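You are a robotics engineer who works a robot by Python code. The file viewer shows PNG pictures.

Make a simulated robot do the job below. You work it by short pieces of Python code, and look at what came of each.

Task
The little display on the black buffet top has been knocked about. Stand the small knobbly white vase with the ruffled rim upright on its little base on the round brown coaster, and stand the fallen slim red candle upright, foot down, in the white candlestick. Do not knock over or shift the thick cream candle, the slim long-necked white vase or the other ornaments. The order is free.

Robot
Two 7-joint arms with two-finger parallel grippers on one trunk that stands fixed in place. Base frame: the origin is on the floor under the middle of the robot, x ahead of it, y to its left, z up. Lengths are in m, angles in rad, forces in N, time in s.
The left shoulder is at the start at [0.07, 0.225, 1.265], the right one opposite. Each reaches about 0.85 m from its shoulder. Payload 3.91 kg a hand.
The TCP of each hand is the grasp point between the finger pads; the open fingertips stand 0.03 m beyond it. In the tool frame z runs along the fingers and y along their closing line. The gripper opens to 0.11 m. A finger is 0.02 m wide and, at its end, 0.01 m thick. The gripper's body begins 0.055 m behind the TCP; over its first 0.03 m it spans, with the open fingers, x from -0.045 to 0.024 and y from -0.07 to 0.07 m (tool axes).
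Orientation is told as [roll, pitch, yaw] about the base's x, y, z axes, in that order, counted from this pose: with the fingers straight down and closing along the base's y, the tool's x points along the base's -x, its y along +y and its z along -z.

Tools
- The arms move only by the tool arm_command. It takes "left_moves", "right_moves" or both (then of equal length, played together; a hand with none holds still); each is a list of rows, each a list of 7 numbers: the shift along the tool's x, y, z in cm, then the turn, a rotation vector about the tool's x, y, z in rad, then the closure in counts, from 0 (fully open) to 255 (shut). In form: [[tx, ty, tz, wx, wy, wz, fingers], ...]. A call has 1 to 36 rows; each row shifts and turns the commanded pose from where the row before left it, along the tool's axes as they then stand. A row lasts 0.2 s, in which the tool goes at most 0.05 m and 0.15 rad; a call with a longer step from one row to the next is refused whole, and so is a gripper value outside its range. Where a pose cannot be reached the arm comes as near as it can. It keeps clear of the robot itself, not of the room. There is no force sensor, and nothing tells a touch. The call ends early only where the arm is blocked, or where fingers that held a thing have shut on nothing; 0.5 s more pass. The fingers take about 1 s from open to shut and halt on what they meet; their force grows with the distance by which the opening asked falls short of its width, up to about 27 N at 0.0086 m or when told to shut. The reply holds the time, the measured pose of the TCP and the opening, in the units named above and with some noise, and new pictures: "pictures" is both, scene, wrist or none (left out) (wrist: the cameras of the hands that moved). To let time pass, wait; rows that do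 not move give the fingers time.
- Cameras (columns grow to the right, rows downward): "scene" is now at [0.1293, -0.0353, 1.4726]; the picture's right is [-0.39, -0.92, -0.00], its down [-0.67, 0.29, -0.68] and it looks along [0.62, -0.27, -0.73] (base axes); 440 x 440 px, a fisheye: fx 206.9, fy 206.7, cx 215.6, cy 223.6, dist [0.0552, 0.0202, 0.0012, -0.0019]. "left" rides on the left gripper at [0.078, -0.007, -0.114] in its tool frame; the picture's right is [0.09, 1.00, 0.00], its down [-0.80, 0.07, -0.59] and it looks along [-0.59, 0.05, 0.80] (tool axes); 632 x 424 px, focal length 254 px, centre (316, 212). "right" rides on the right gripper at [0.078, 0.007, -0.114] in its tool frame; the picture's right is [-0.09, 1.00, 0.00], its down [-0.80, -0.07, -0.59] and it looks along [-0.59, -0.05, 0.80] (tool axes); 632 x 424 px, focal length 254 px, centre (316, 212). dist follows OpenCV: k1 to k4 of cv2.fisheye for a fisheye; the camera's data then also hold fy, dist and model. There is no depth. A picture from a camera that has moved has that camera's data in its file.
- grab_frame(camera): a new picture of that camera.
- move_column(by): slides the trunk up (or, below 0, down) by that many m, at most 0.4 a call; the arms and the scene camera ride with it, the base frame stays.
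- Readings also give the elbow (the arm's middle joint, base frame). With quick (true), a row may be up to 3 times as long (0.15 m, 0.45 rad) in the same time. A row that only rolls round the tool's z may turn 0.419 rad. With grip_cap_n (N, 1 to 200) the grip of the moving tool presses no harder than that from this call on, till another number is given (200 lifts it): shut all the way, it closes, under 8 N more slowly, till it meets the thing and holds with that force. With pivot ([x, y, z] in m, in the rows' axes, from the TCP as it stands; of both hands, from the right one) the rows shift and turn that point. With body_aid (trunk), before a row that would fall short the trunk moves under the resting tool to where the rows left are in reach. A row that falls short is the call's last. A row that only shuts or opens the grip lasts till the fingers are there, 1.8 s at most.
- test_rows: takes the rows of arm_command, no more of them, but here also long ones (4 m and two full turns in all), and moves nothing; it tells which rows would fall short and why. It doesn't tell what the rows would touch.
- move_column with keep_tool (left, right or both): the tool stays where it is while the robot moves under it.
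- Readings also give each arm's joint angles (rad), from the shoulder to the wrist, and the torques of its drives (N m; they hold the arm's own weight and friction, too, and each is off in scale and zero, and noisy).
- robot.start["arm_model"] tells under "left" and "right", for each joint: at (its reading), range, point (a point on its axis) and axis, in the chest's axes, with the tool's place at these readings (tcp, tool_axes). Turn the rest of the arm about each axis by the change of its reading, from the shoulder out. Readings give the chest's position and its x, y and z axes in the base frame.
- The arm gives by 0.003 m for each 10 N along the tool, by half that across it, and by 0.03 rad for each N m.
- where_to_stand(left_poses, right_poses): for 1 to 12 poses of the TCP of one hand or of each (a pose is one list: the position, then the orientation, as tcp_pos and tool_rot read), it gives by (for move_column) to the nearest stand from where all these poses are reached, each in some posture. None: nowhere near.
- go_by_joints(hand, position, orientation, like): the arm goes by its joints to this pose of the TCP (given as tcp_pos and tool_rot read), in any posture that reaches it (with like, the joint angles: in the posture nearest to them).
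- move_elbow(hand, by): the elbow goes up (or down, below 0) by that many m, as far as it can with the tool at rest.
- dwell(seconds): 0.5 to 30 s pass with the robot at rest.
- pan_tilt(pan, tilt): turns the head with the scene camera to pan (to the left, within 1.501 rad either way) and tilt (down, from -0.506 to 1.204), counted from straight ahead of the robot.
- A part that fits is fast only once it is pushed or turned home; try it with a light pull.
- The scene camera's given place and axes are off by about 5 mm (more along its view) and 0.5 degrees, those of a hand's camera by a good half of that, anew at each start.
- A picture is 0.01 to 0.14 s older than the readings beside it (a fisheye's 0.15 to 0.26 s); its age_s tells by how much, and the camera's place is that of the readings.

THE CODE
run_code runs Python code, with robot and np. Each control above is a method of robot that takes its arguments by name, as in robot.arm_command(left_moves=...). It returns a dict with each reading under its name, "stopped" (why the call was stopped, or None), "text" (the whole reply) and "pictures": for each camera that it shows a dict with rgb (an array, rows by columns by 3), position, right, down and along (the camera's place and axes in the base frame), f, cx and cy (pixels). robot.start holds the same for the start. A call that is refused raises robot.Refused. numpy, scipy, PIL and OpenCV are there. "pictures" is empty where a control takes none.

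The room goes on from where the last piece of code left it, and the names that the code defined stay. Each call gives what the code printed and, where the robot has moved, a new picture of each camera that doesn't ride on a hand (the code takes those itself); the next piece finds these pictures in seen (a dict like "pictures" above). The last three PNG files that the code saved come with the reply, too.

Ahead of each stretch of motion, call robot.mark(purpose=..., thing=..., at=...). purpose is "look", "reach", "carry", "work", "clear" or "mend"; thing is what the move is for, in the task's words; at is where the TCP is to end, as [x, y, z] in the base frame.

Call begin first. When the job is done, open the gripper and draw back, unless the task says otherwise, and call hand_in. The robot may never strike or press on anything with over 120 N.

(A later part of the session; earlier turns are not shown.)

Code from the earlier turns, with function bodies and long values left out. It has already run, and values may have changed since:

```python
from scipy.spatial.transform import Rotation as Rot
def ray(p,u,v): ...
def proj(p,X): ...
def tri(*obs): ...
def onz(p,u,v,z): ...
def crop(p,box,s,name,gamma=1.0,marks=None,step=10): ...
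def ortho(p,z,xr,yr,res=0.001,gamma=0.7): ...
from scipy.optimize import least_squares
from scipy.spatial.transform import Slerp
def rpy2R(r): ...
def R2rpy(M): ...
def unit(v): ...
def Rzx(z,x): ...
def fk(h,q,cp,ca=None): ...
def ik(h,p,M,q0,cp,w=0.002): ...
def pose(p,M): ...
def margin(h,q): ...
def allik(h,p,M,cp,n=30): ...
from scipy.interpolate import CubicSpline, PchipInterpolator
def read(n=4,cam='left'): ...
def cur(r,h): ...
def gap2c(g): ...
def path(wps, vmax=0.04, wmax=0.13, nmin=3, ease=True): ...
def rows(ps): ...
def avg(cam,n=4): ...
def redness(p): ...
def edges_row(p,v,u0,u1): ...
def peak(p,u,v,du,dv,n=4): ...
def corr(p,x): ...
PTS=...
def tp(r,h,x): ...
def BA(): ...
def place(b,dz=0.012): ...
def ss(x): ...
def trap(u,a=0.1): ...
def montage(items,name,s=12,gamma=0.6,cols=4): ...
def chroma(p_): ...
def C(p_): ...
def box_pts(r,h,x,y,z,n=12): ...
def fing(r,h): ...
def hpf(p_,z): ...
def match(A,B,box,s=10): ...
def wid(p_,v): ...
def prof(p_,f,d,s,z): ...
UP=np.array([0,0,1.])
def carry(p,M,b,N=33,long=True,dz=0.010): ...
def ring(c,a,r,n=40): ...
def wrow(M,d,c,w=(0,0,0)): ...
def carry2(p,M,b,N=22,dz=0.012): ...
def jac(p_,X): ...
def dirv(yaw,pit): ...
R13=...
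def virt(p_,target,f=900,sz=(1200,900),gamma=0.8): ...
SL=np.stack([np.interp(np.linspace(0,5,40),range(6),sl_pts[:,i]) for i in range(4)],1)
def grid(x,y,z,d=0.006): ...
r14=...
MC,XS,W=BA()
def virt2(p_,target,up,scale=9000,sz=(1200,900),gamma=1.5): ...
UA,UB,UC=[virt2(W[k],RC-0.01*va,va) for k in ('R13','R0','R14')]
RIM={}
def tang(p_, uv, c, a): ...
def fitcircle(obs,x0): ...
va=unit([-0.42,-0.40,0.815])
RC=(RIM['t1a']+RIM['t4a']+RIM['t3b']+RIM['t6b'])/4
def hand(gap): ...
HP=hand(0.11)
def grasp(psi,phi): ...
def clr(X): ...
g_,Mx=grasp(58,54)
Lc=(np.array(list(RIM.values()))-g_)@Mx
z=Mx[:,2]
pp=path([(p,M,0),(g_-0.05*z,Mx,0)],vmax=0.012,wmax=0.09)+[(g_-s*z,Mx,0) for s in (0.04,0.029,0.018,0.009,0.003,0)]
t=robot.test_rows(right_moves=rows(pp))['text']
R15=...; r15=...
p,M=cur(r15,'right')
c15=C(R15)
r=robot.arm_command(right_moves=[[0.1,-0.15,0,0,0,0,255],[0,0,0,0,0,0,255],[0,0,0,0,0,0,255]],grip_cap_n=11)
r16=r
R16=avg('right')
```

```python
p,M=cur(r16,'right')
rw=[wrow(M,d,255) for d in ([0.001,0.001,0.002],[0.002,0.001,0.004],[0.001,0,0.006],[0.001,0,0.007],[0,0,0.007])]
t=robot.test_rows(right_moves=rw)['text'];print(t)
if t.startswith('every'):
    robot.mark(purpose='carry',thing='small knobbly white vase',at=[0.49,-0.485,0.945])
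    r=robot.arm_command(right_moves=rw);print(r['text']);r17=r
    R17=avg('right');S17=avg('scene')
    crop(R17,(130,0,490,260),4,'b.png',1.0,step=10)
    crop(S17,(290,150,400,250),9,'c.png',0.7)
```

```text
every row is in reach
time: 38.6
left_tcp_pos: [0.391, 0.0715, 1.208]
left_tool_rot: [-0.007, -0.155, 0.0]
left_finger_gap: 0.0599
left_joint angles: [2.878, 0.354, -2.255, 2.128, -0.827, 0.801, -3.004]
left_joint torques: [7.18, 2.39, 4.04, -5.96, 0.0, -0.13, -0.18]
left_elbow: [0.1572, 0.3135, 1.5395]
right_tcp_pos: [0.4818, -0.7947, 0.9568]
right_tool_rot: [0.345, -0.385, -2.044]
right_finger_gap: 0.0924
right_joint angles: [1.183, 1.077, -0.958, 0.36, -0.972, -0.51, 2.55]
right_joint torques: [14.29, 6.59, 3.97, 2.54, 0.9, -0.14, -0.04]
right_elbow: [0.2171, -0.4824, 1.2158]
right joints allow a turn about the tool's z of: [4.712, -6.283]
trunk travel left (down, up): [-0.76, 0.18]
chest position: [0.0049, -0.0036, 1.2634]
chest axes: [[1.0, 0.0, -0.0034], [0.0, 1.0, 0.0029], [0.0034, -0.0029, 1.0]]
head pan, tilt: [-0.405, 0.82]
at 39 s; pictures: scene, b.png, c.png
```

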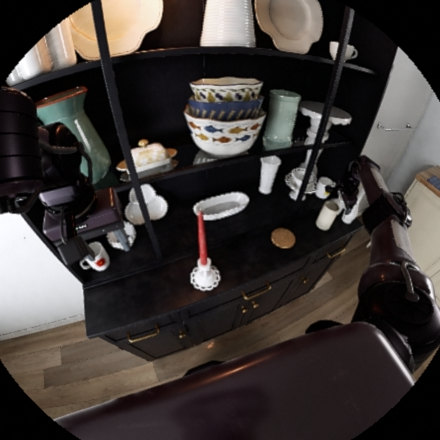

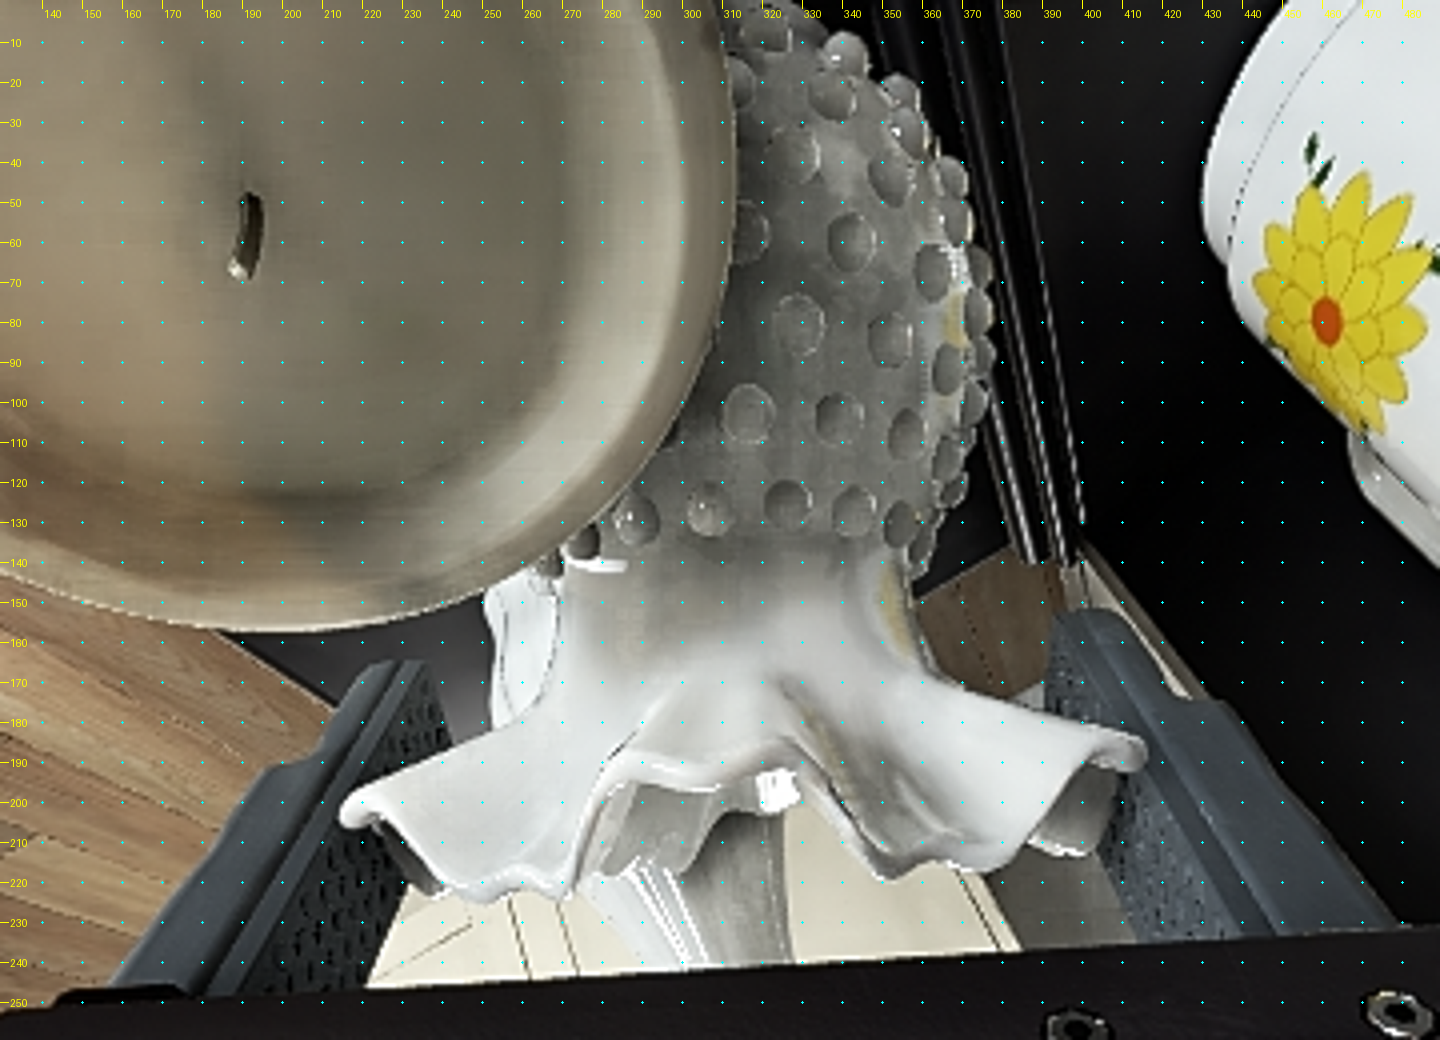

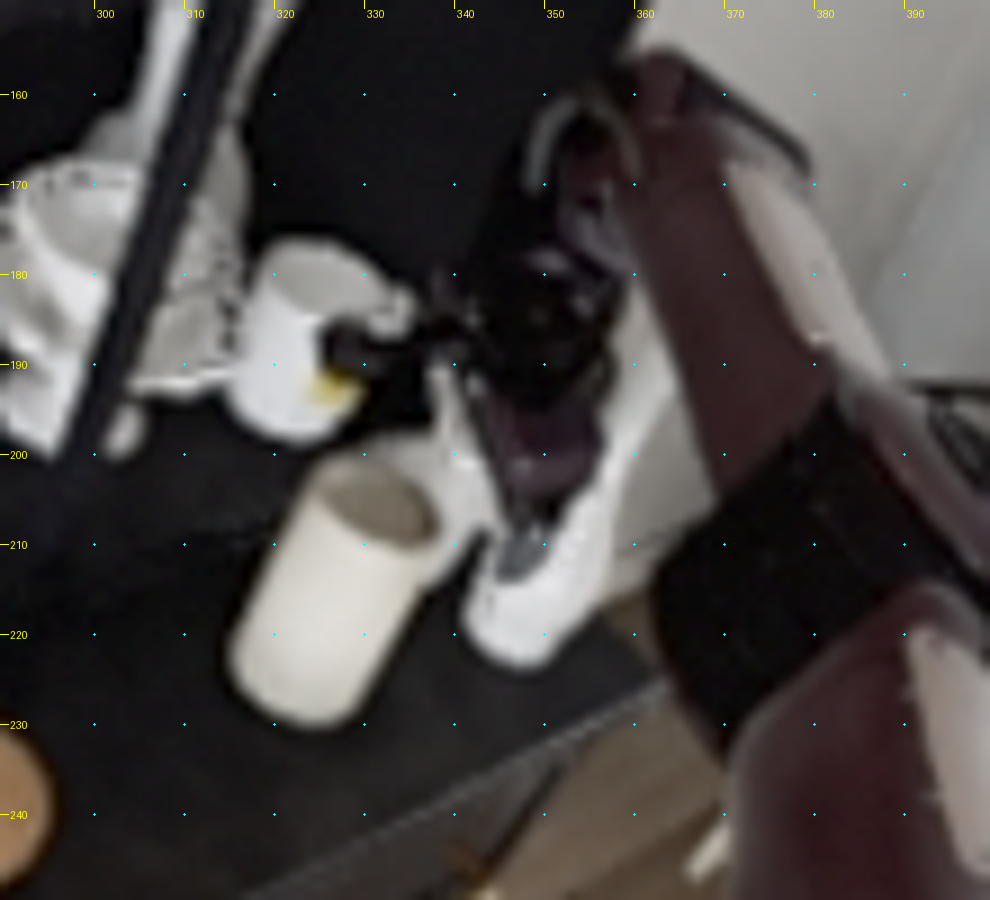

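```python
p,M=cur(r17,'right');p16,M16=cur(r16,'right')
print([onz(W[v],u,w,0.841) for v,u,w in PTS['coaster']])
CO=np.array([0.494,-0.487,0.841])
rc_t=M16.T@(RC-p16);va_t=M16.T@va;print(rc_t,va_t)
va_t=Rot.from_rotvec([0,np.radians(-2.5),0]).apply(va_t);print(va_t,M@va_t)
rc_t[1]=0
VP=np.vstack([ring(rc_t+va_t*h,va_t,r_,24) for h,r_ in ((0.013,0.043),(0,0.05),(-0.012,0.028),(-0.025,0.024),(-0.04,0.031),(-0.055,0.033),(-0.07,0.031),(-0.085,0.022),(-0.093,0.015))])
HP2=hand(0.0924)
def vplace(az,h):
    Mu=Rot.align_vectors([UP],[M@va_t])[0].as_matrix()@M
    a=np.radians(az)-np.arctan2(Mu[1,2],Mu[0,2]);Mu=Rot.from_rotvec([0,0,a]).as_matrix()@Mu
    return CO+[0,0,0.093+h]-Mu@rc_t,Mu
pe,Me=vplace(-45,0.025)
sl=Slerp([0,1],Rot.from_matrix([M,Me]));N=32
fp=PchipInterpolator([0,0.03,0.22,0.34,0.58,0.8,0.94,1],[p,p+[0,0,0.006],p+[0,-0.001,0.095],[0.478,-0.765,1.087],[0.475,-0.62,1.08],[0.486,-0.505,1.02],pe+[0,-0.001,0.012],pe])
pp=[(fp(i/N),sl(float(np.clip(trap((i/N-0.22)/0.68,0.2),0,1))).as_matrix(),255) for i in range(N+1)]
for a,b_,c in pp: print(a.round(3),clr(a+HP2@b_.T),clr(a+VP@b_.T))
print(robot.test_rows(right_moves=rows(pp+[(pe-[0,0,.035],Me,255),(pe-0.1*Me[:,2],Me,255)]))['text'])
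```

```text
[array([ 0.4938, -0.486 ,  0.841 ]), array([ 0.4949, -0.4855,  0.841 ]), array([ 0.4941, -0.4875,  0.841 ])]
[ 0.0009 -0.0006  0.005 ] [-0.8123  0.0061 -0.5832]
[-0.7861  0.0061 -0.6181] [-0.4131 -0.3607  0.8362]
[ 0.482 -0.795  0.957] [0.03  0.022 0.019 0.073] [0.003 0.007 0.028 0.03 ]
[ 0.482 -0.795  0.963] [0.032 0.024 0.019 0.079] [0.003 0.01  0.028 0.037]
[ 0.482 -0.795  0.974] [0.035 0.028 0.019 0.09 ] [0.003 0.015 0.028 0.047]
[ 0.482 -0.795  0.988] [0.04  0.034 0.019 0.104] [0.003 0.021 0.028 0.062]
[ 0.482 -0.795  1.005] [0.047 0.04  0.019 0.121] [0.004 0.028 0.028 0.078]
[ 0.482 -0.795  1.022] [0.054 0.044 0.019 0.138] [0.007 0.03  0.028 0.096]
[ 0.482 -0.796  1.038] [0.062 0.045 0.019 0.154] [0.014 0.033 0.028 0.112]
[ 0.482 -0.796  1.051] [0.071 0.047 0.019 0.168] [0.022 0.034 0.028 0.125]
[ 0.481 -0.793  1.063] [0.078 0.049 0.02  0.179] [0.029 0.036 0.029 0.137]
[ 0.48  -0.785  1.075] [0.086 0.055 0.021 0.191] [0.035 0.041 0.03  0.148]
[ 0.479 -0.775  1.084] [0.091 0.063 0.023 0.2  ] [0.04  0.049 0.033 0.156]
[ 0.478 -0.764  1.087] [0.092 0.07  0.025 0.204] [0.041 0.056 0.035 0.158]
[ 0.477 -0.75   1.087] [0.091 0.08  0.027 0.204] [0.039 0.067 0.037 0.157]
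[ 0.477 -0.733  1.086] [0.089 0.092 0.028 0.204] [0.038 0.08  0.04  0.156]
[ 0.476 -0.714  1.086] [0.088 0.108 0.028 0.204] [0.036 0.097 0.042 0.154]
[ 0.476 -0.693  1.085] [0.088 0.125 0.028 0.204] [0.035 0.116 0.042 0.153]
[ 0.475 -0.671  1.084] [0.09  0.142 0.029 0.204] [0.04  0.135 0.042 0.151]
[ 0.475 -0.65   1.082] [0.092 0.16  0.029 0.204] [0.048 0.155 0.042 0.149]
[ 0.475 -0.63   1.081] [0.097 0.176 0.029 0.203] [0.06  0.174 0.042 0.147]
[ 0.475 -0.612  1.079] [0.102 0.191 0.028 0.203] [0.069 0.191 0.042 0.145]
[ 0.476 -0.593  1.074] [0.106 0.207 0.027 0.199] [0.081 0.209 0.041 0.14 ]
[ 0.477 -0.574  1.067] [0.111 0.224 0.026 0.194] [0.093 0.228 0.039 0.133]
[ 0.479 -0.554  1.058] [0.116 0.241 0.024 0.186] [0.107 0.246 0.037 0.123]
[ 0.481 -0.537  1.047] [0.12  0.257 0.022 0.177] [0.12  0.264 0.035 0.113]
[ 0.483 -0.521  1.036] [0.124 0.267 0.021 0.168] [0.131 0.277 0.033 0.102]
[ 0.485 -0.51   1.026] [0.128 0.274 0.02  0.16 ] [0.136 0.285 0.031 0.092]
[ 0.487 -0.502  1.016] [0.129 0.277 0.019 0.152] [0.139 0.29  0.029 0.083]
[ 0.488 -0.496  1.006] [0.131 0.28  0.018 0.142] [0.141 0.292 0.027 0.073]
[ 0.49  -0.491  0.995] [0.132 0.282 0.016 0.132] [0.143 0.295 0.026 0.062]
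[ 0.491 -0.488  0.984] [0.134 0.283 0.015 0.121] [0.144 0.296 0.025 0.051]
[ 0.492 -0.486  0.975] [0.135 0.283 0.015 0.113] [0.145 0.296 0.024 0.043]
[ 0.492 -0.485  0.968] [0.135 0.283 0.015 0.106] [0.145 0.296 0.024 0.036]
[ 0.492 -0.485  0.963] [0.135 0.282 0.015 0.1  ] [0.145 0.295 0.024 0.03 ]
every row is in reach
at 39 s; pictures: scene
```

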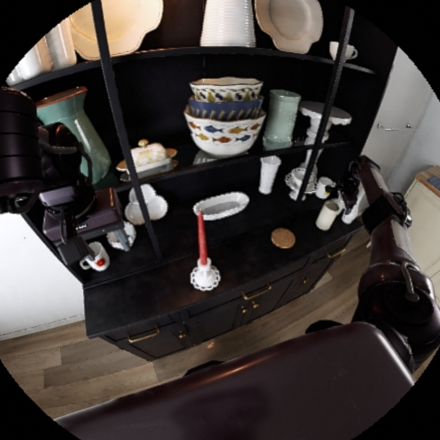

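```python
fp=PchipInterpolator([0,0.03,0.1,0.22,0.34,0.58,0.8,0.94,1],[p,p+[0,-0.0015,0.006],p+[0.0005,-0.007,0.032],p+[0,-0.009,0.095],[0.478,-0.77,1.087],[0.475,-0.62,1.08],[0.486,-0.505,1.02],pe+[0,-0.001,0.012],pe])
pp=[(fp(i/N),sl(float(np.clip(trap((i/N-0.22)/0.68,0.2),0,1))).as_matrix(),255) for i in range(N+1)]
print([clr(a+VP@b_.T)[:2] for a,b_,c in pp[:9]])
t=robot.test_rows(right_moves=rows(pp))['text'];print(t)
if t.startswith('every'):
    robot.mark(purpose='carry',thing='small knobbly white vase',at=[float(x) for x in pe-[0,0,0.025]])
    r=robot.arm_command(right_moves=rows(pp));print(r['text']);r18=r
    R18=avg('right');S18=avg('scene');L18=avg('left')
    a,b_=cur(r18,'right');X=a+VP@b_.T;print(pe,b_@va_t)
    crop(R18,(130,0,490,260),4,'a.png',1.0,step=10,marks=proj(C(R18),X))
    crop(S18,(250,160,400,270),9,'b.png',0.7)
    crop(L18,(0,0,260,160),5,'c.png',0.8)
```

```text
[array([0.003, 0.007]), array([0.005, 0.009]), array([0.007, 0.012]), array([0.009, 0.017]), array([0.01 , 0.023]), array([0.012, 0.026]), array([0.02 , 0.028]), array([0.028, 0.029]), array([0.033, 0.031])]
every row is in reach
time: 45.9
left_tcp_pos: [0.3913, 0.0717, 1.208]
left_tool_rot: [-0.007, -0.155, 0.0]
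left_finger_gap: 0.0599
left_joint angles: [2.876, 0.351, -2.253, 2.124, -0.826, 0.803, -3.004]
left_joint torques: [6.61, 1.52, 4.2, -6.16, 0.03, -0.1, -0.17]
left_elbow: [0.1596, 0.3137, 1.5374]
right_tcp_pos: [0.4905, -0.4854, 0.9643]
right_tool_rot: [0.018, -0.9, -0.8]
right_finger_gap: 0.0924
right_joint angles: [0.803, 1.484, -1.169, 1.976, -0.731, -1.009, 2.482]
right_joint torques: [9.52, 8.09, 9.55, 1.45, 1.0, -0.77, 0.0]
right_elbow: [0.1058, -0.522, 1.24]
right joints allow a turn about the tool's z of: [0.524, -5.411]
trunk travel left (down, up): [-0.76, 0.18]
chest position: [0.0028, -0.0017, 1.264]
chest axes: [[1.0, 0.0, -0.0031], [0.0, 1.0, 0.0018], [0.0031, -0.0018, 1.0]]
head pan, tilt: [-0.405, 0.82]
[ 0.4916 -0.4846  0.9628] [-0.0005 -0.0067  1.    ]
at 46 s; pictures: scene, a.png, b.png, c.png
```

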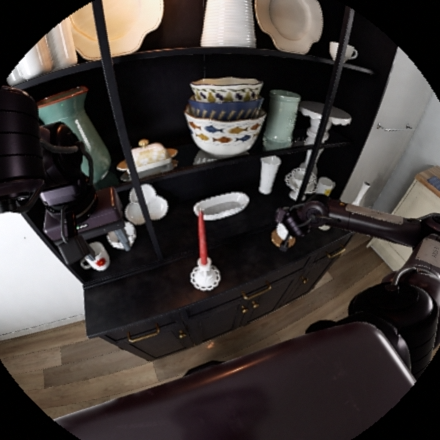

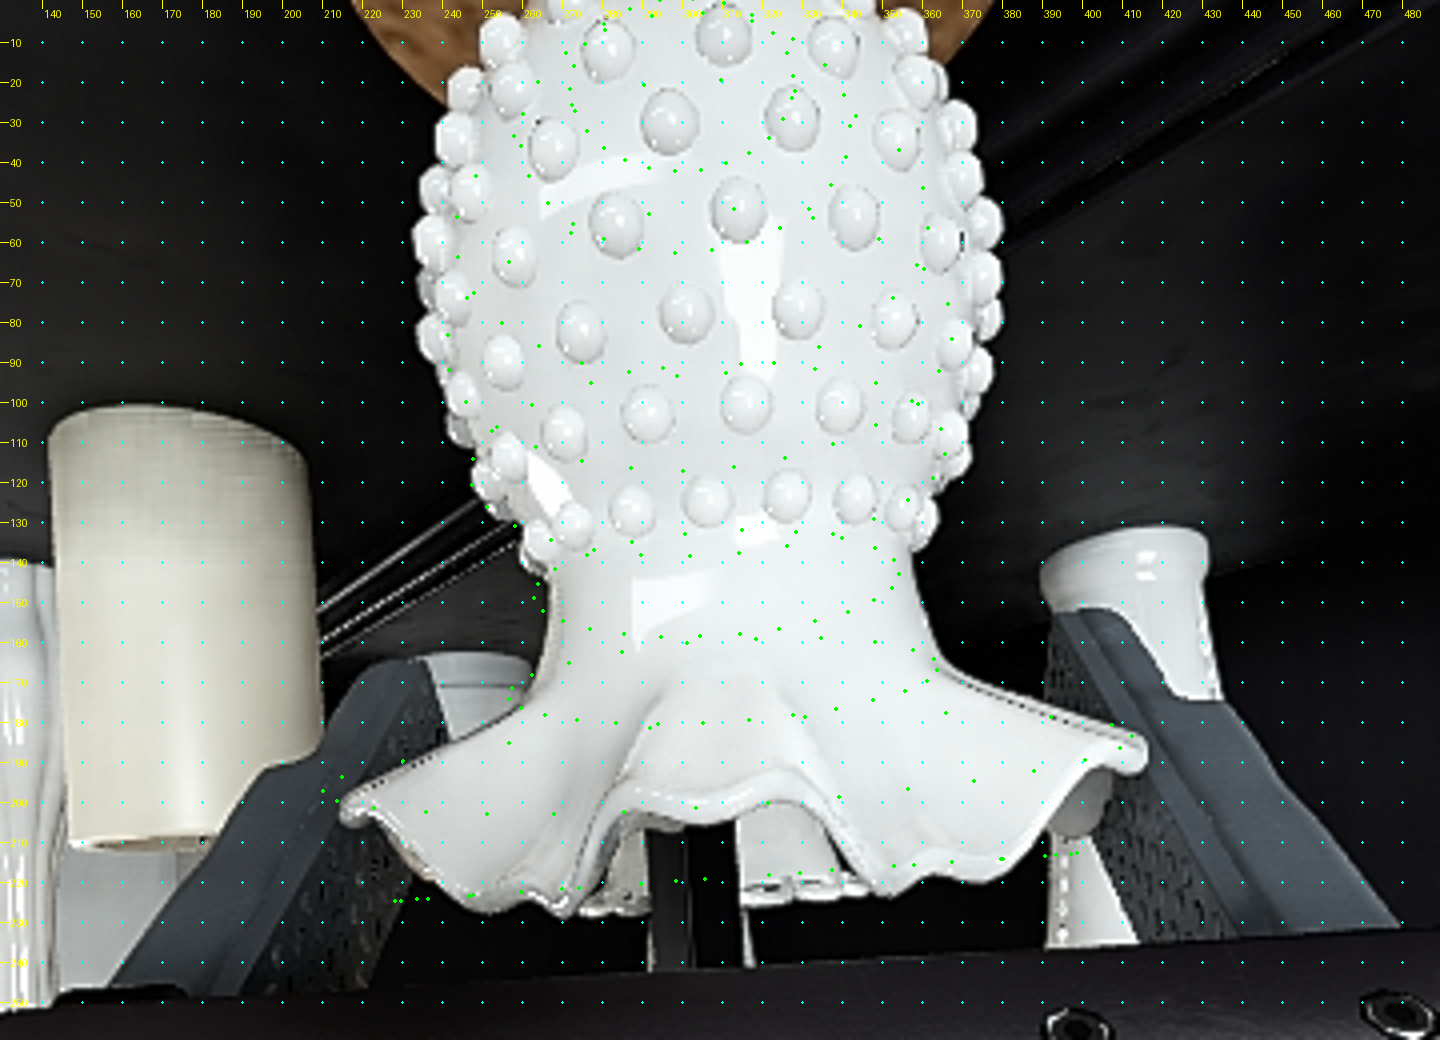

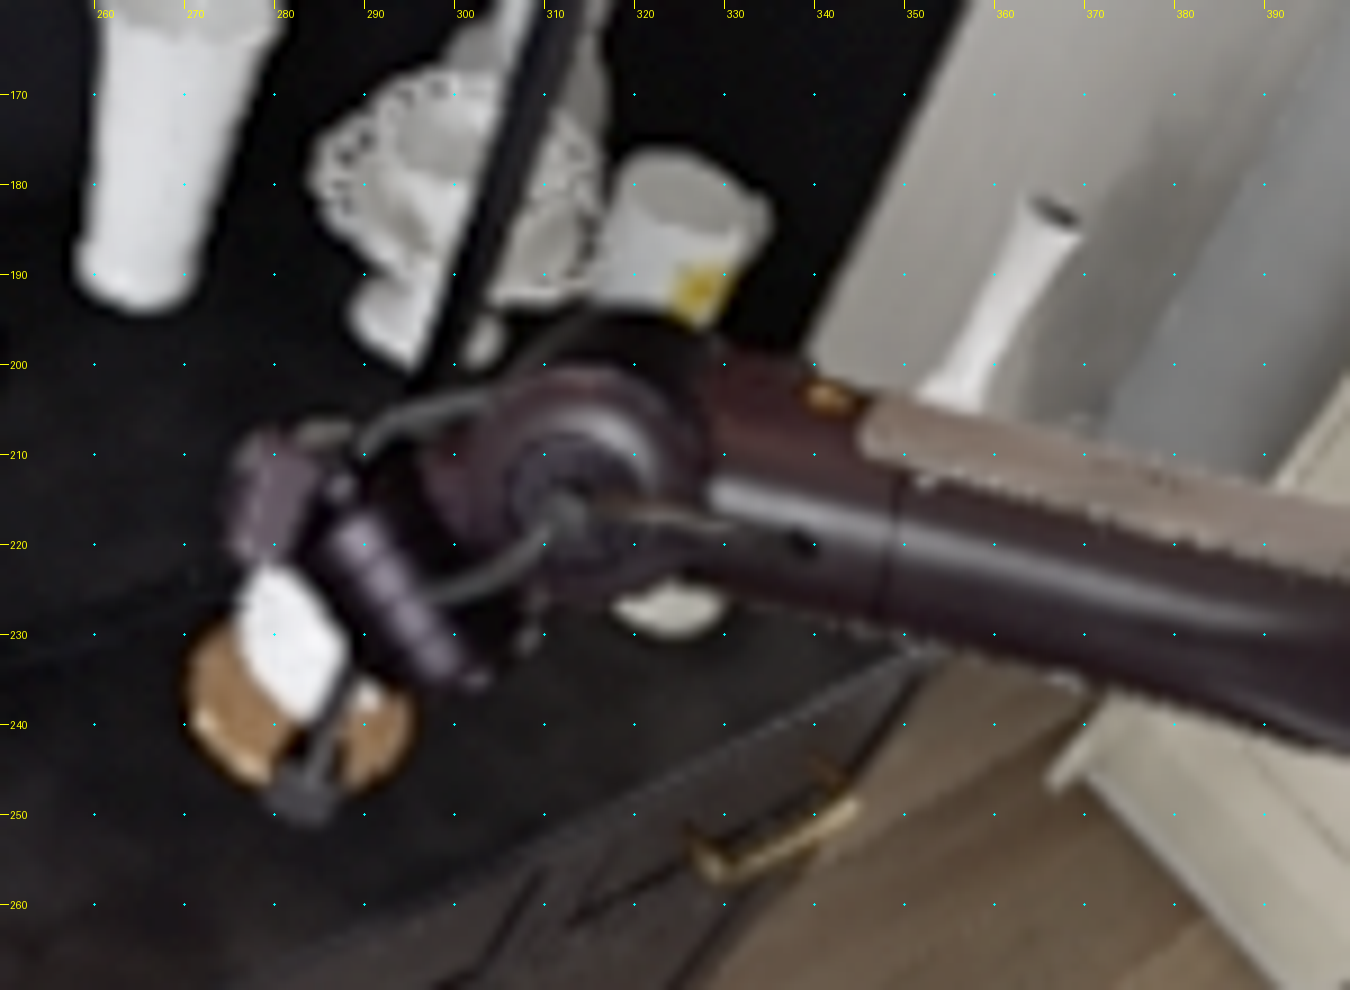

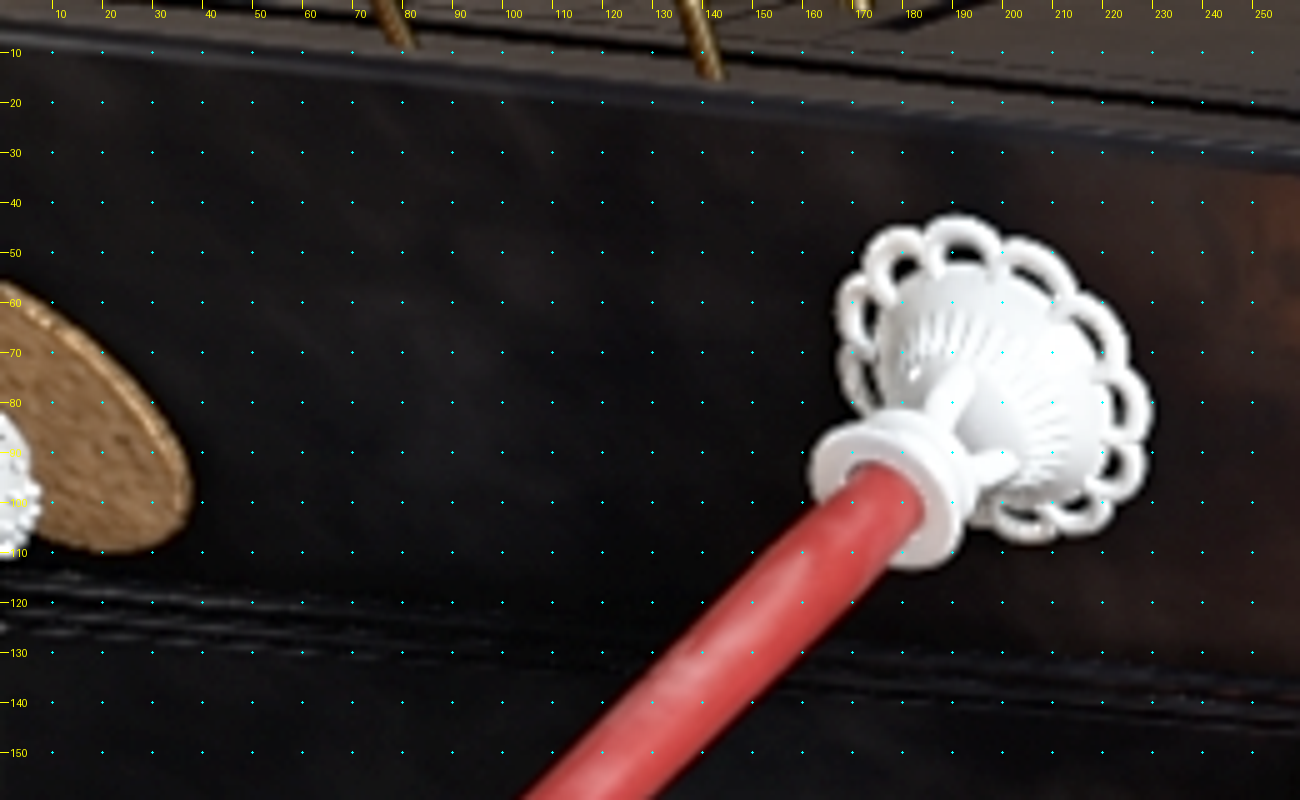

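```python
KB=[(0,[(-2,273,130.7),(-1,287.5,126.7),(0,306.5,124.2),(1,326.2,123.2),(2,343,124),(3,355.3,126.3)]),
(1,[(-2.5,256.3,113.3),(-1.5,270.3,107.3),(-.5,291.3,102.7),(.5,316,100.3),(1.5,339.3,100.7),(2.5,357,103.8),(3.5,367,108.3)]),
(2,[(-2,255,90),(-1,274.7,82.3),(0,301.3,77.8),(1,329,76.8),(2,353,79.3),(3,368,85.3)]),
(3,[(-2.5,243,73.5),(-1.5,258,63.5),(-.5,283.5,55.5),(.5,314,52),(1.5,343,53.7),(2.5,365,60),(3.5,375.3,68.5)]),
(4,[(-2,247,48),(-1,267.7,36.3),(0,296.7,29.7),(1,327.3,29.2),(2,353.5,34.3),(3,369,43)]),
(5,[(-1.5,257,22),(-.5,281,12),(.5,310.3,8),(1.5,338,11),(2.5,359,20)])]
c18=C(R18);p,M=cur(r18,'right');rc=p+M@rc_t
fw=unit((rc-c18['position'])*[1,1,0]);lt=np.cross(UP,fw)
def km(x):
    a=unit(UP+x[0]*fw+x[1]*lt);u=unit(-fw+a*(fw@a));v=np.cross(u,a);o=[]
    for i,ks in KB:
        for k,_,_ in ks:
            t=x[3]+k*x[4];o.append(rc+x[2]*lt+a*x[5+i]+x[11+i]*(np.cos(t)*u+np.sin(t)*v))
    return np.array(o),a
uv=np.array([k[1:] for i,ks in KB for k in ks])
s=least_squares(lambda x:(proj(c18,km(x)[0])-uv).ravel(),np.r_[0,0,0,-.1,.39,-0.03-0.009*np.arange(6),[.028]*6],x_scale=0.01)
print(s.x,np.sqrt(np.mean(s.fun**2)),np.sqrt(np.diag(np.linalg.inv(s.jac.T@s.jac)))[:5]*0.4)
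kx=s.x;av=km(s.x)[1];print(av,np.degrees(np.arccos(av[2])),rc)
Vv=virt(c18,rc-[0,0,0.04],1000,(1000,1000),1.5);crop(Vv,(0,0,1000,1000),1,'a.png',step=50,marks=proj(Vv,[rc+s.x[2]*lt+av*h for h in np.arange(-.1,.02,.005)]))
print('slim top',onz(C(S18),366,183,1.06))
```

```text
[ 0.1439  0.0043  0.0021 -0.0893  0.3408 -0.0305 -0.0384 -0.0463 -0.0544 -0.0626 -0.0705  0.0249  0.0295  0.0323  0.0342  0.034   0.0326] 0.2663877487775787 [0.0073 0.0018 0.0001 0.0041 0.0037]
[ 0.0975 -0.1039  0.9898] 8.192460838390302 [ 0.4929 -0.4877  0.9605]
slim top [ 0.4513 -0.8509  1.06  ]
at 46 s; pictures: a.png
```

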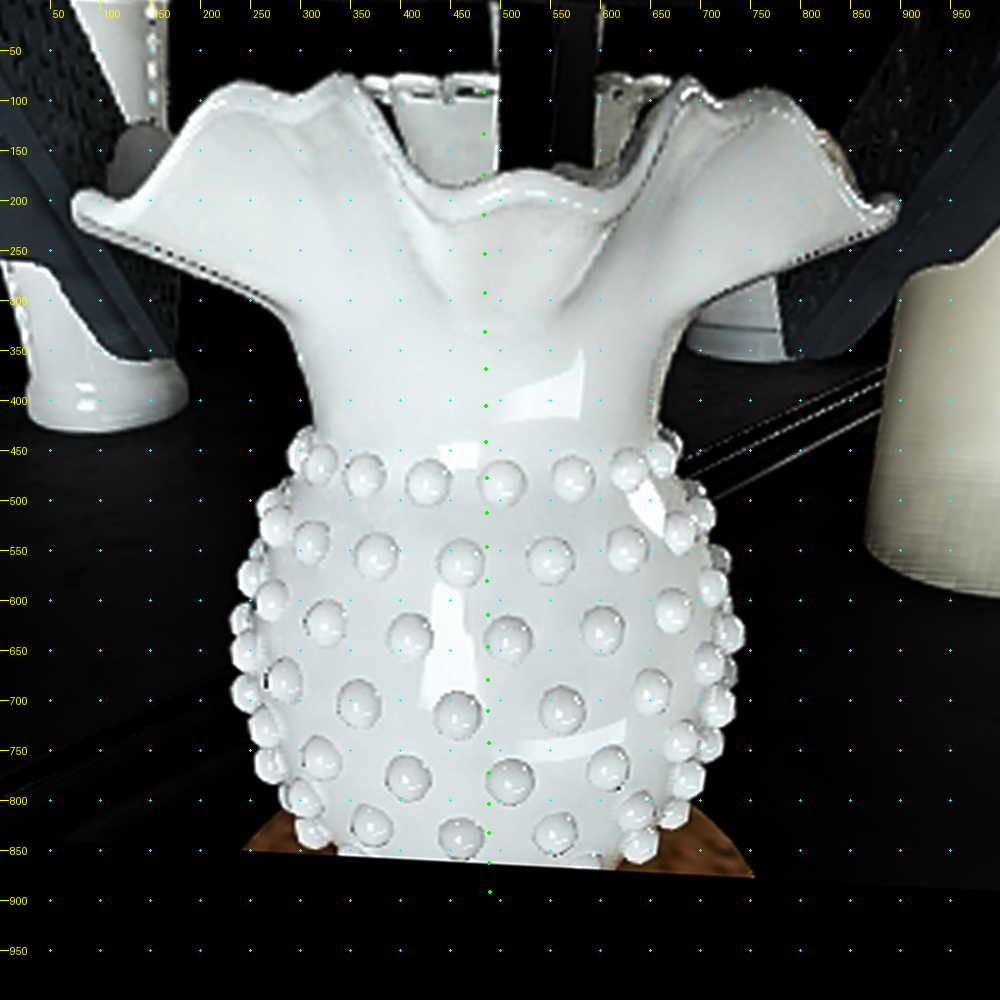

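```python
import time
time.sleep(1.0)
R19=avg('right')
def shift(A,B,box):
    return match(A['rgb'].mean(2).astype(np.float32),B['rgb'].mean(2).astype(np.float32),box,6)
print(shift(R18,R19,(285,185,335,204)),shift(R18,R19,(280,20,350,90)))
# length of the vase from its first pose: the base's edge or the belly lay on the top
print('rim centre above top',RC[2]-0.836,'axis',va)
for h,rr in zip(kx[5:11],kx[11:]): print(round(h,4),round(RC[2]+h*va[2]-(rr+.002)*np.sqrt(1-va[2]**2)-0.836,4))
for rb in (0.015,0.02,0.025): print(rb,(RC[2]-0.836-rb*np.sqrt(1-va[2]**2))/va[2])
prf=list(zip(kx[5:11],kx[11:]+.002))+[(-0.0785,0.031),(-0.0865,0.026),(-0.096,0.02)]
X=np.vstack([ring(rc+kx[2]*lt+av*h,av,r_,30) for h,r_ in prf[3:]])
crop(L18,(0,50,60,125),12,'a.png',0.9,marks=np.r_[proj(C(L18),X),proj(C(L18),ring(CO,UP,0.05))],step=100)
crop(S18,(262,212,302,255),22,'b.png',0.9,marks=np.r_[proj(C(S18),X),proj(C(S18),ring(CO,UP,0.05))],step=100)
X0=np.vstack([ring(RC+va*h,va,r_,30) for h,r_ in prf])
crop(R13,(290,15,380,130),9,'c.png',0.6,marks=proj(W['R13'],X0),step=100)
```

```text
[-0.  0.  1.] [-0.  0.  1.]
rim centre above top 0.09065000000000001 axis [-0.4199 -0.3999  0.8147]
-0.0305 0.0502
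-0.0384 0.0411
-0.0463 0.033
-0.0544 0.0253
-0.0626 0.0187
-0.0705 0.0131
0.015 0.1005869002455376
0.02 0.09702861803694864
0.025 0.09347033582835969
at 46 s; pictures: a.png, b.png, c.png
```

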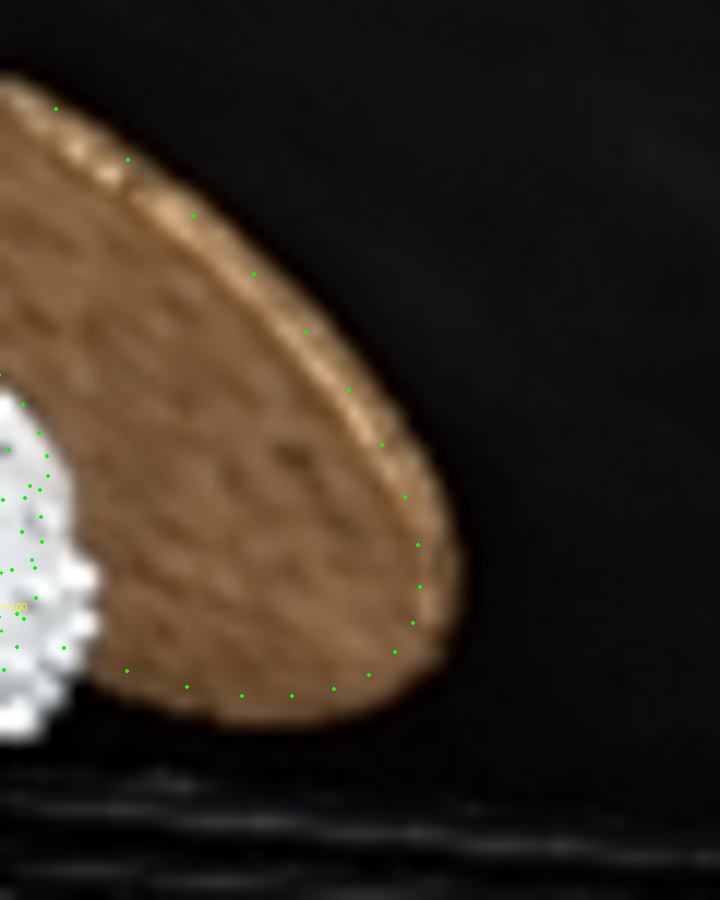

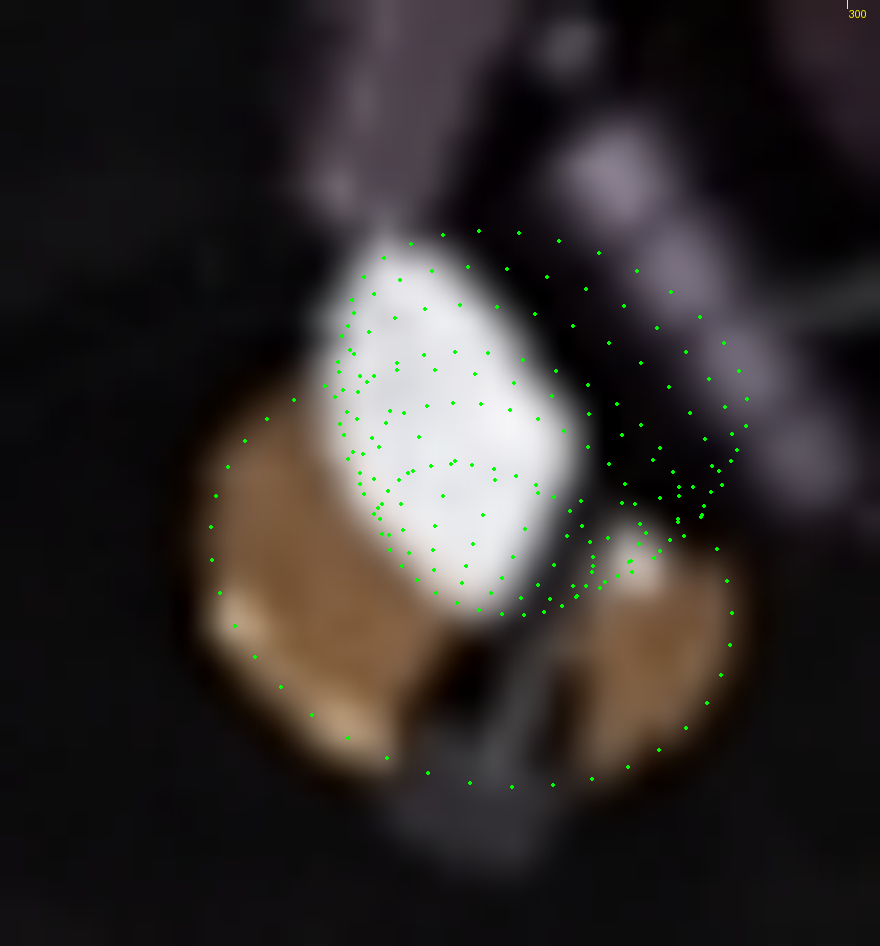

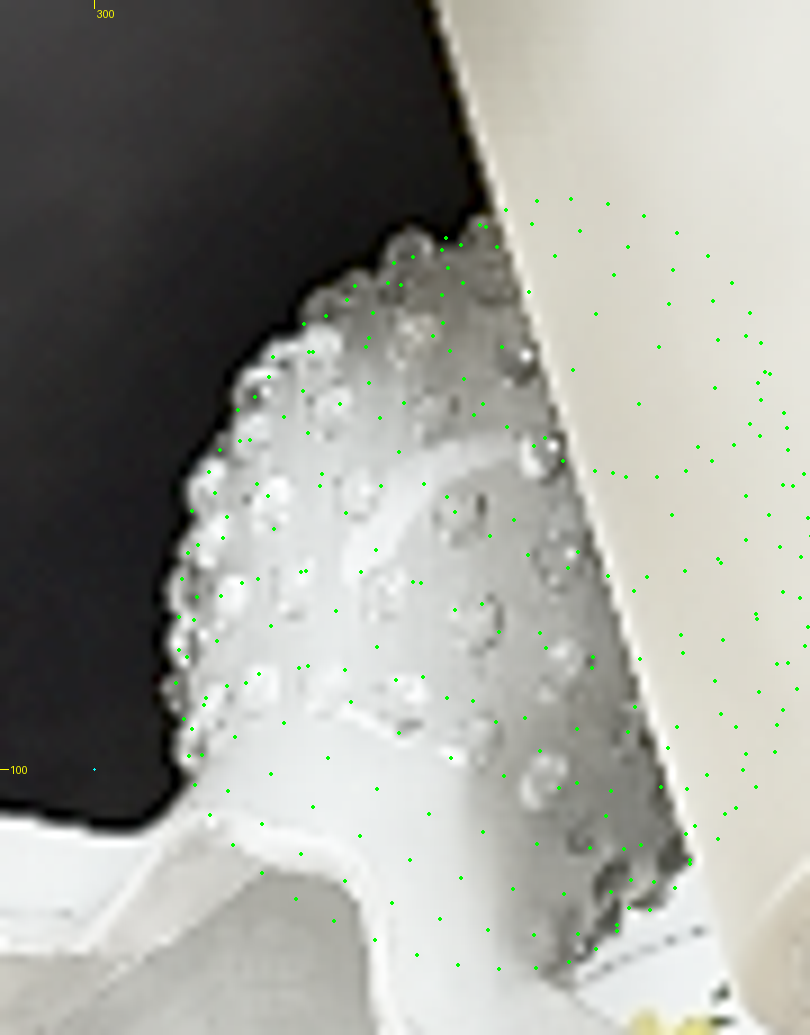

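```python
av7=unit(UP+np.tan(np.radians(7))*fw+0.004*lt)
rc_t=M.T@(rc+kx[2]*lt-p)
Mn=Rot.align_vectors([UP],[av7])[0].as_matrix()@M
pn=np.array([0.4935,-0.4865,0.944])-Mn@rc_t
pp=path([(p,M,255),(pn,Mn,255)],vmax=0.005,wmax=0.04)
r=robot.arm_command(right_moves=rows(pp));print(r['text']);r20=r
R20=avg('right');S20=avg('scene');L20=avg('left')
def shift(A,B,box,s=10): return match(A['rgb'].mean(2).astype(np.float32),B['rgb'].mean(2).astype(np.float32),box,s)
print(pn,shift(R18,R20,(285,185,335,204)),shift(R18,R20,(280,20,350,90)))
crop(R20,(130,0,490,260),3,'a.png',1.0,step=10)
montage([(L18,(0,50,60,125)),(L20,(0,50,60,125))],'b.png',s=10,gamma=1,cols=2)
```

```text
time: 47.0
left_tcp_pos: [0.3912, 0.0717, 1.208]
left_tool_rot: [-0.007, -0.155, 0.0]
left_finger_gap: 0.0599
left_joint angles: [2.876, 0.351, -2.253, 2.124, -0.826, 0.803, -3.004]
left_joint torques: [6.99, 2.05, 3.97, -6.03, 0.03, -0.1, -0.15]
left_elbow: [0.1555, 0.3141, 1.5399]
right_tcp_pos: [0.4905, -0.4851, 0.9491]
right_tool_rot: [0.02, -1.022, -0.807]
right_finger_gap: 0.0924
right_joint angles: [0.737, 1.484, -1.295, 1.983, -0.244, -1.136, 2.175]
right_joint torques: [9.53, 9.06, 9.29, 2.04, 1.13, -0.53, 0.05]
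right_elbow: [0.1069, -0.5226, 1.2367]
right joints allow a turn about the tool's z of: [0.873, -5.236]
trunk travel left (down, up): [-0.76, 0.18]
chest position: [0.0027, -0.0017, 1.264]
chest axes: [[1.0, 0.0, -0.003], [0.0, 1.0, 0.0018], [0.003, -0.0018, 1.0]]
head pan, tilt: [-0.405, 0.82]
[ 0.4893 -0.4852  0.9474] [-0.    0.16  0.86] [-0.01  0.06  0.88]
at 47 s; pictures: scene, a.png, t.png, b.png
```

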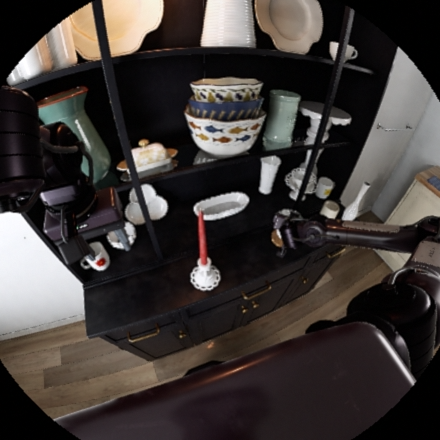

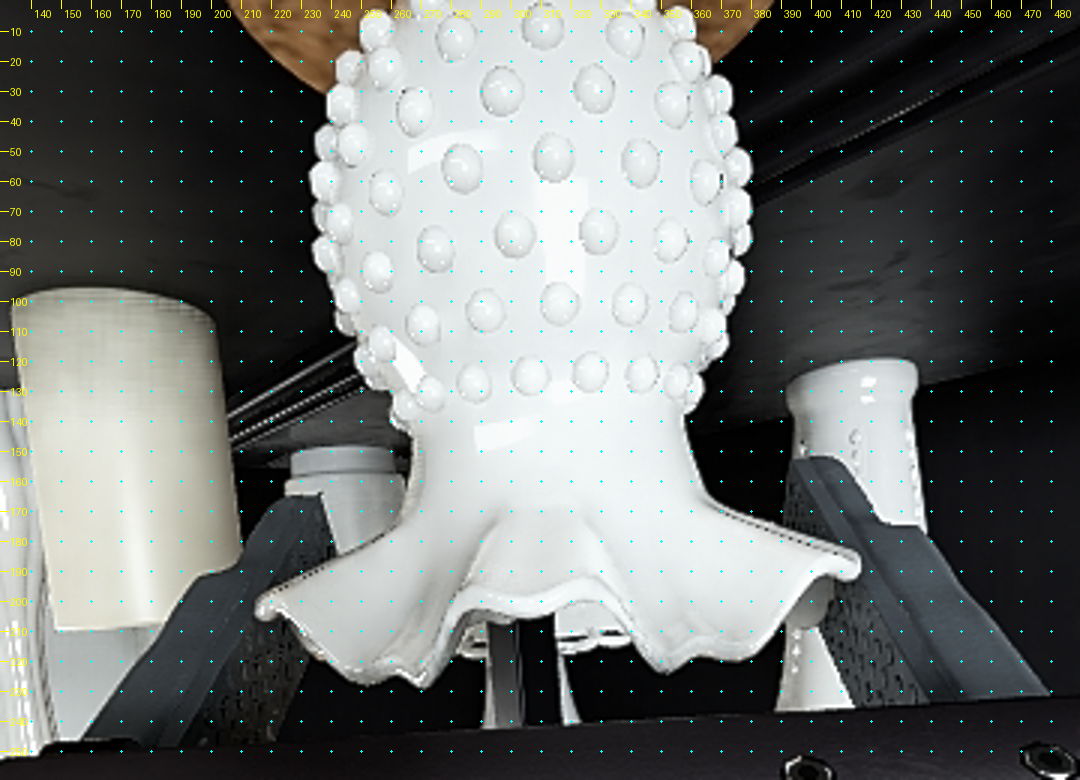

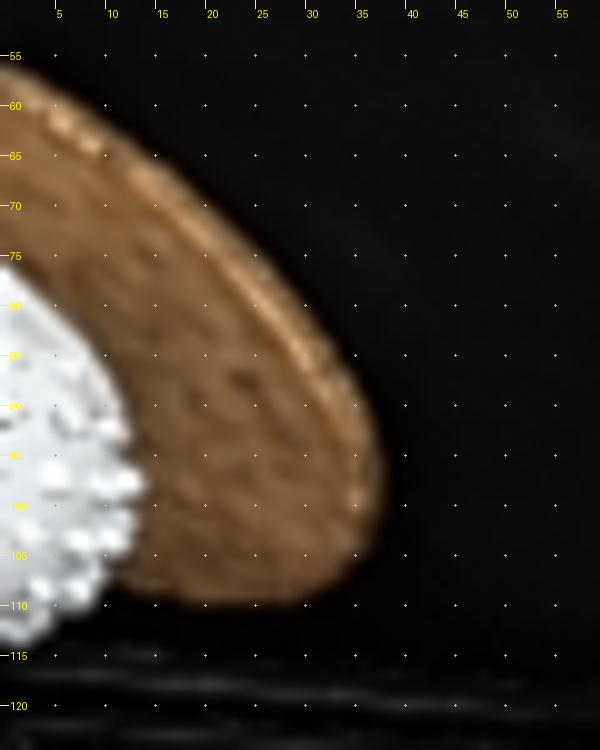

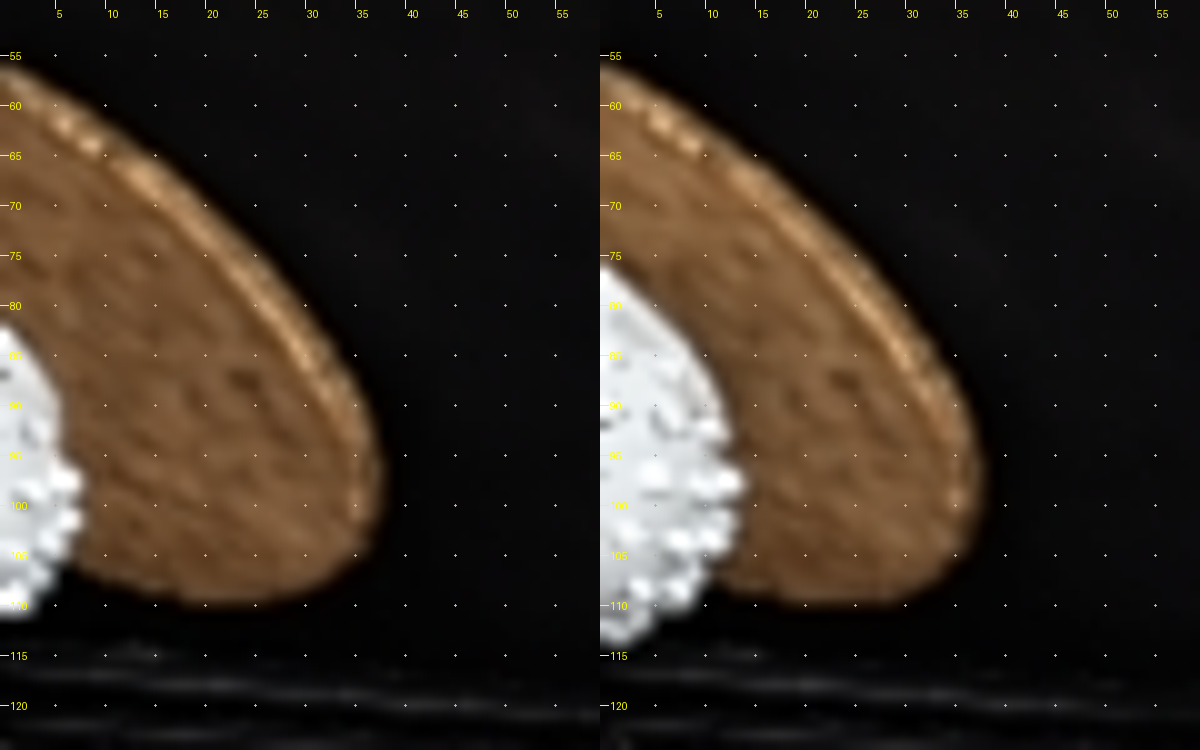

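```python
p,M=cur(r20,'right')
r=robot.arm_command(right_moves=[wrow(M,[0,0,-z],255) for z in (0.003,0.0025,0.002)]);r21=r
for k in ('right_tcp_pos','right_tool_rot','right_finger_gap','right_joint torques'): print(k,r20[k],r[k])
R21=avg('right');L21=avg('left')
print(shift(R20,R21,(285,185,335,204)),shift(R20,R21,(280,20,350,90)))
crop(R21,(130,0,490,260),3,'a.png',1.0,step=10)
crop(L21,(0,50,60,125),10,'b.png',1.0,step=5)
```

```text
right_tcp_pos [0.4905, -0.4851, 0.9491] [0.4914, -0.4856, 0.9413]
right_tool_rot [0.02, -1.022, -0.807] [0.02, -1.022, -0.807]
right_finger_gap 0.0924 0.0924
right_joint torques [9.53, 9.06, 9.29, 2.04, 1.13, -0.53, 0.05] [8.46, 8.02, 8.16, 1.4, 1.11, -0.44, 0.01]
[-0.01  0.02  0.99] [-0.    0.01  0.98]
at 48 s; pictures: scene, a.png, b.png
```

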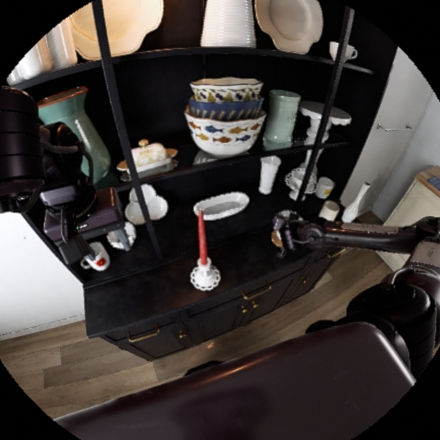

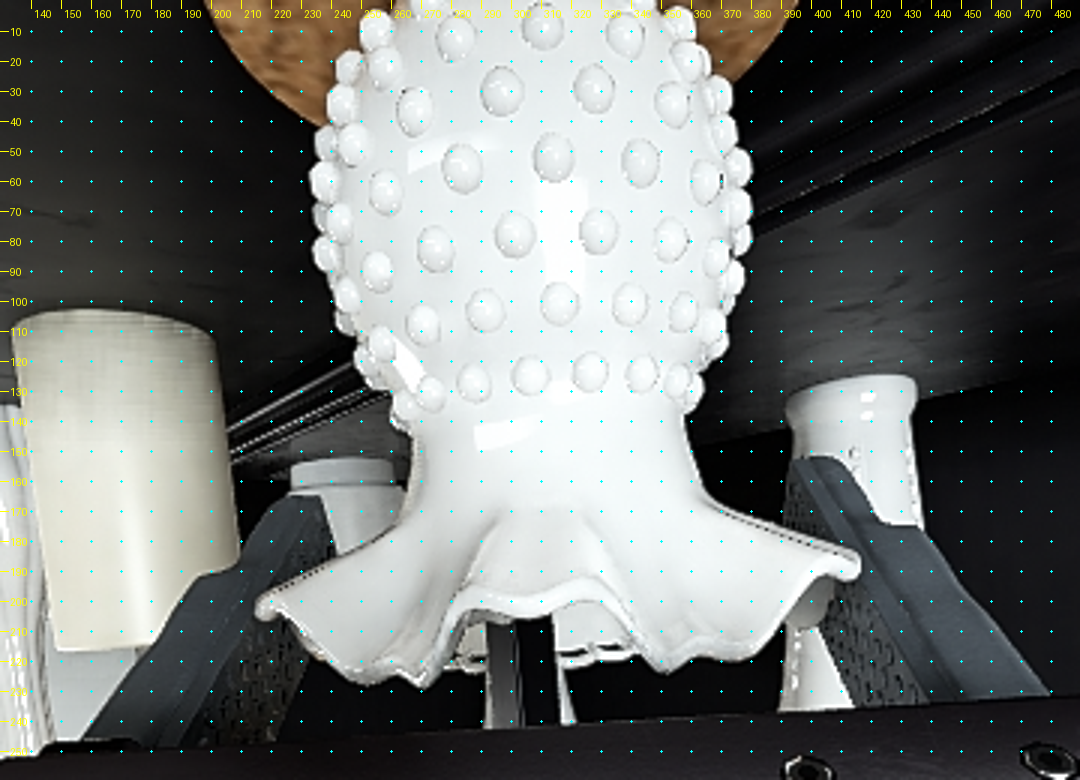

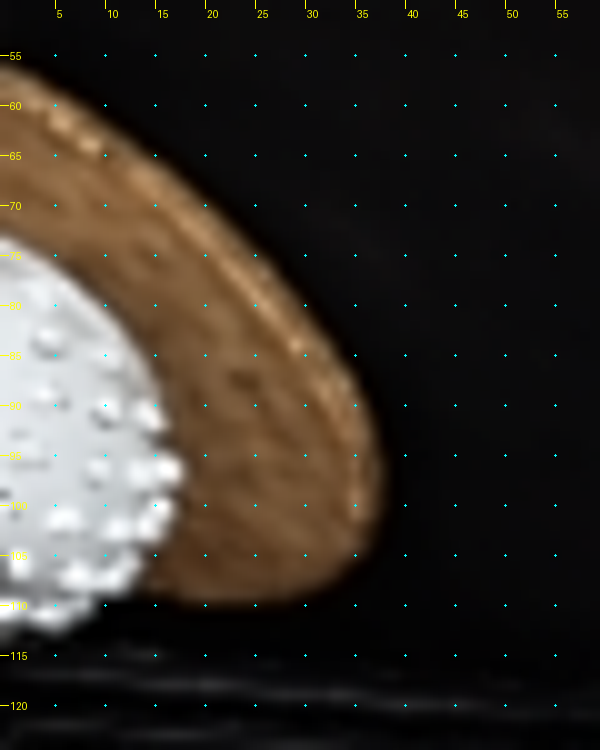

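```python
r=robot.arm_command(right_moves=[wrow(M,[0,0,-z],255) for z in (0.0018,0.0014)]);r22=r
for k in ('right_tcp_pos','right_tool_rot','right_finger_gap','right_joint torques'): print(k,r21[k],r[k])
R22=avg('right');L22=avg('left')
print(shift(R21,R22,(285,185,335,204)),shift(R21,R22,(280,20,350,90)),shift(R21,R22,(385,115,440,145)),shift(L21,L22,(4,85,20,108),3))
```

```text
right_tcp_pos [0.4914, -0.4856, 0.9413] [0.4891, -0.4846, 0.9396]
right_tool_rot [0.02, -1.022, -0.807] [0.023, -1.024, -0.807]
right_finger_gap 0.0924 0.0924
right_joint torques [8.46, 8.02, 8.16, 1.4, 1.11, -0.44, 0.01] [7.35, 7.66, 7.13, 0.85, 0.82, -0.27, 0.01]
[ 0.05 -1.03  0.94] [0.09 0.75 0.87] [-0.32  0.42  0.99] [ 0.2  -0.14  0.98]
at 48 s; pictures: scene
```

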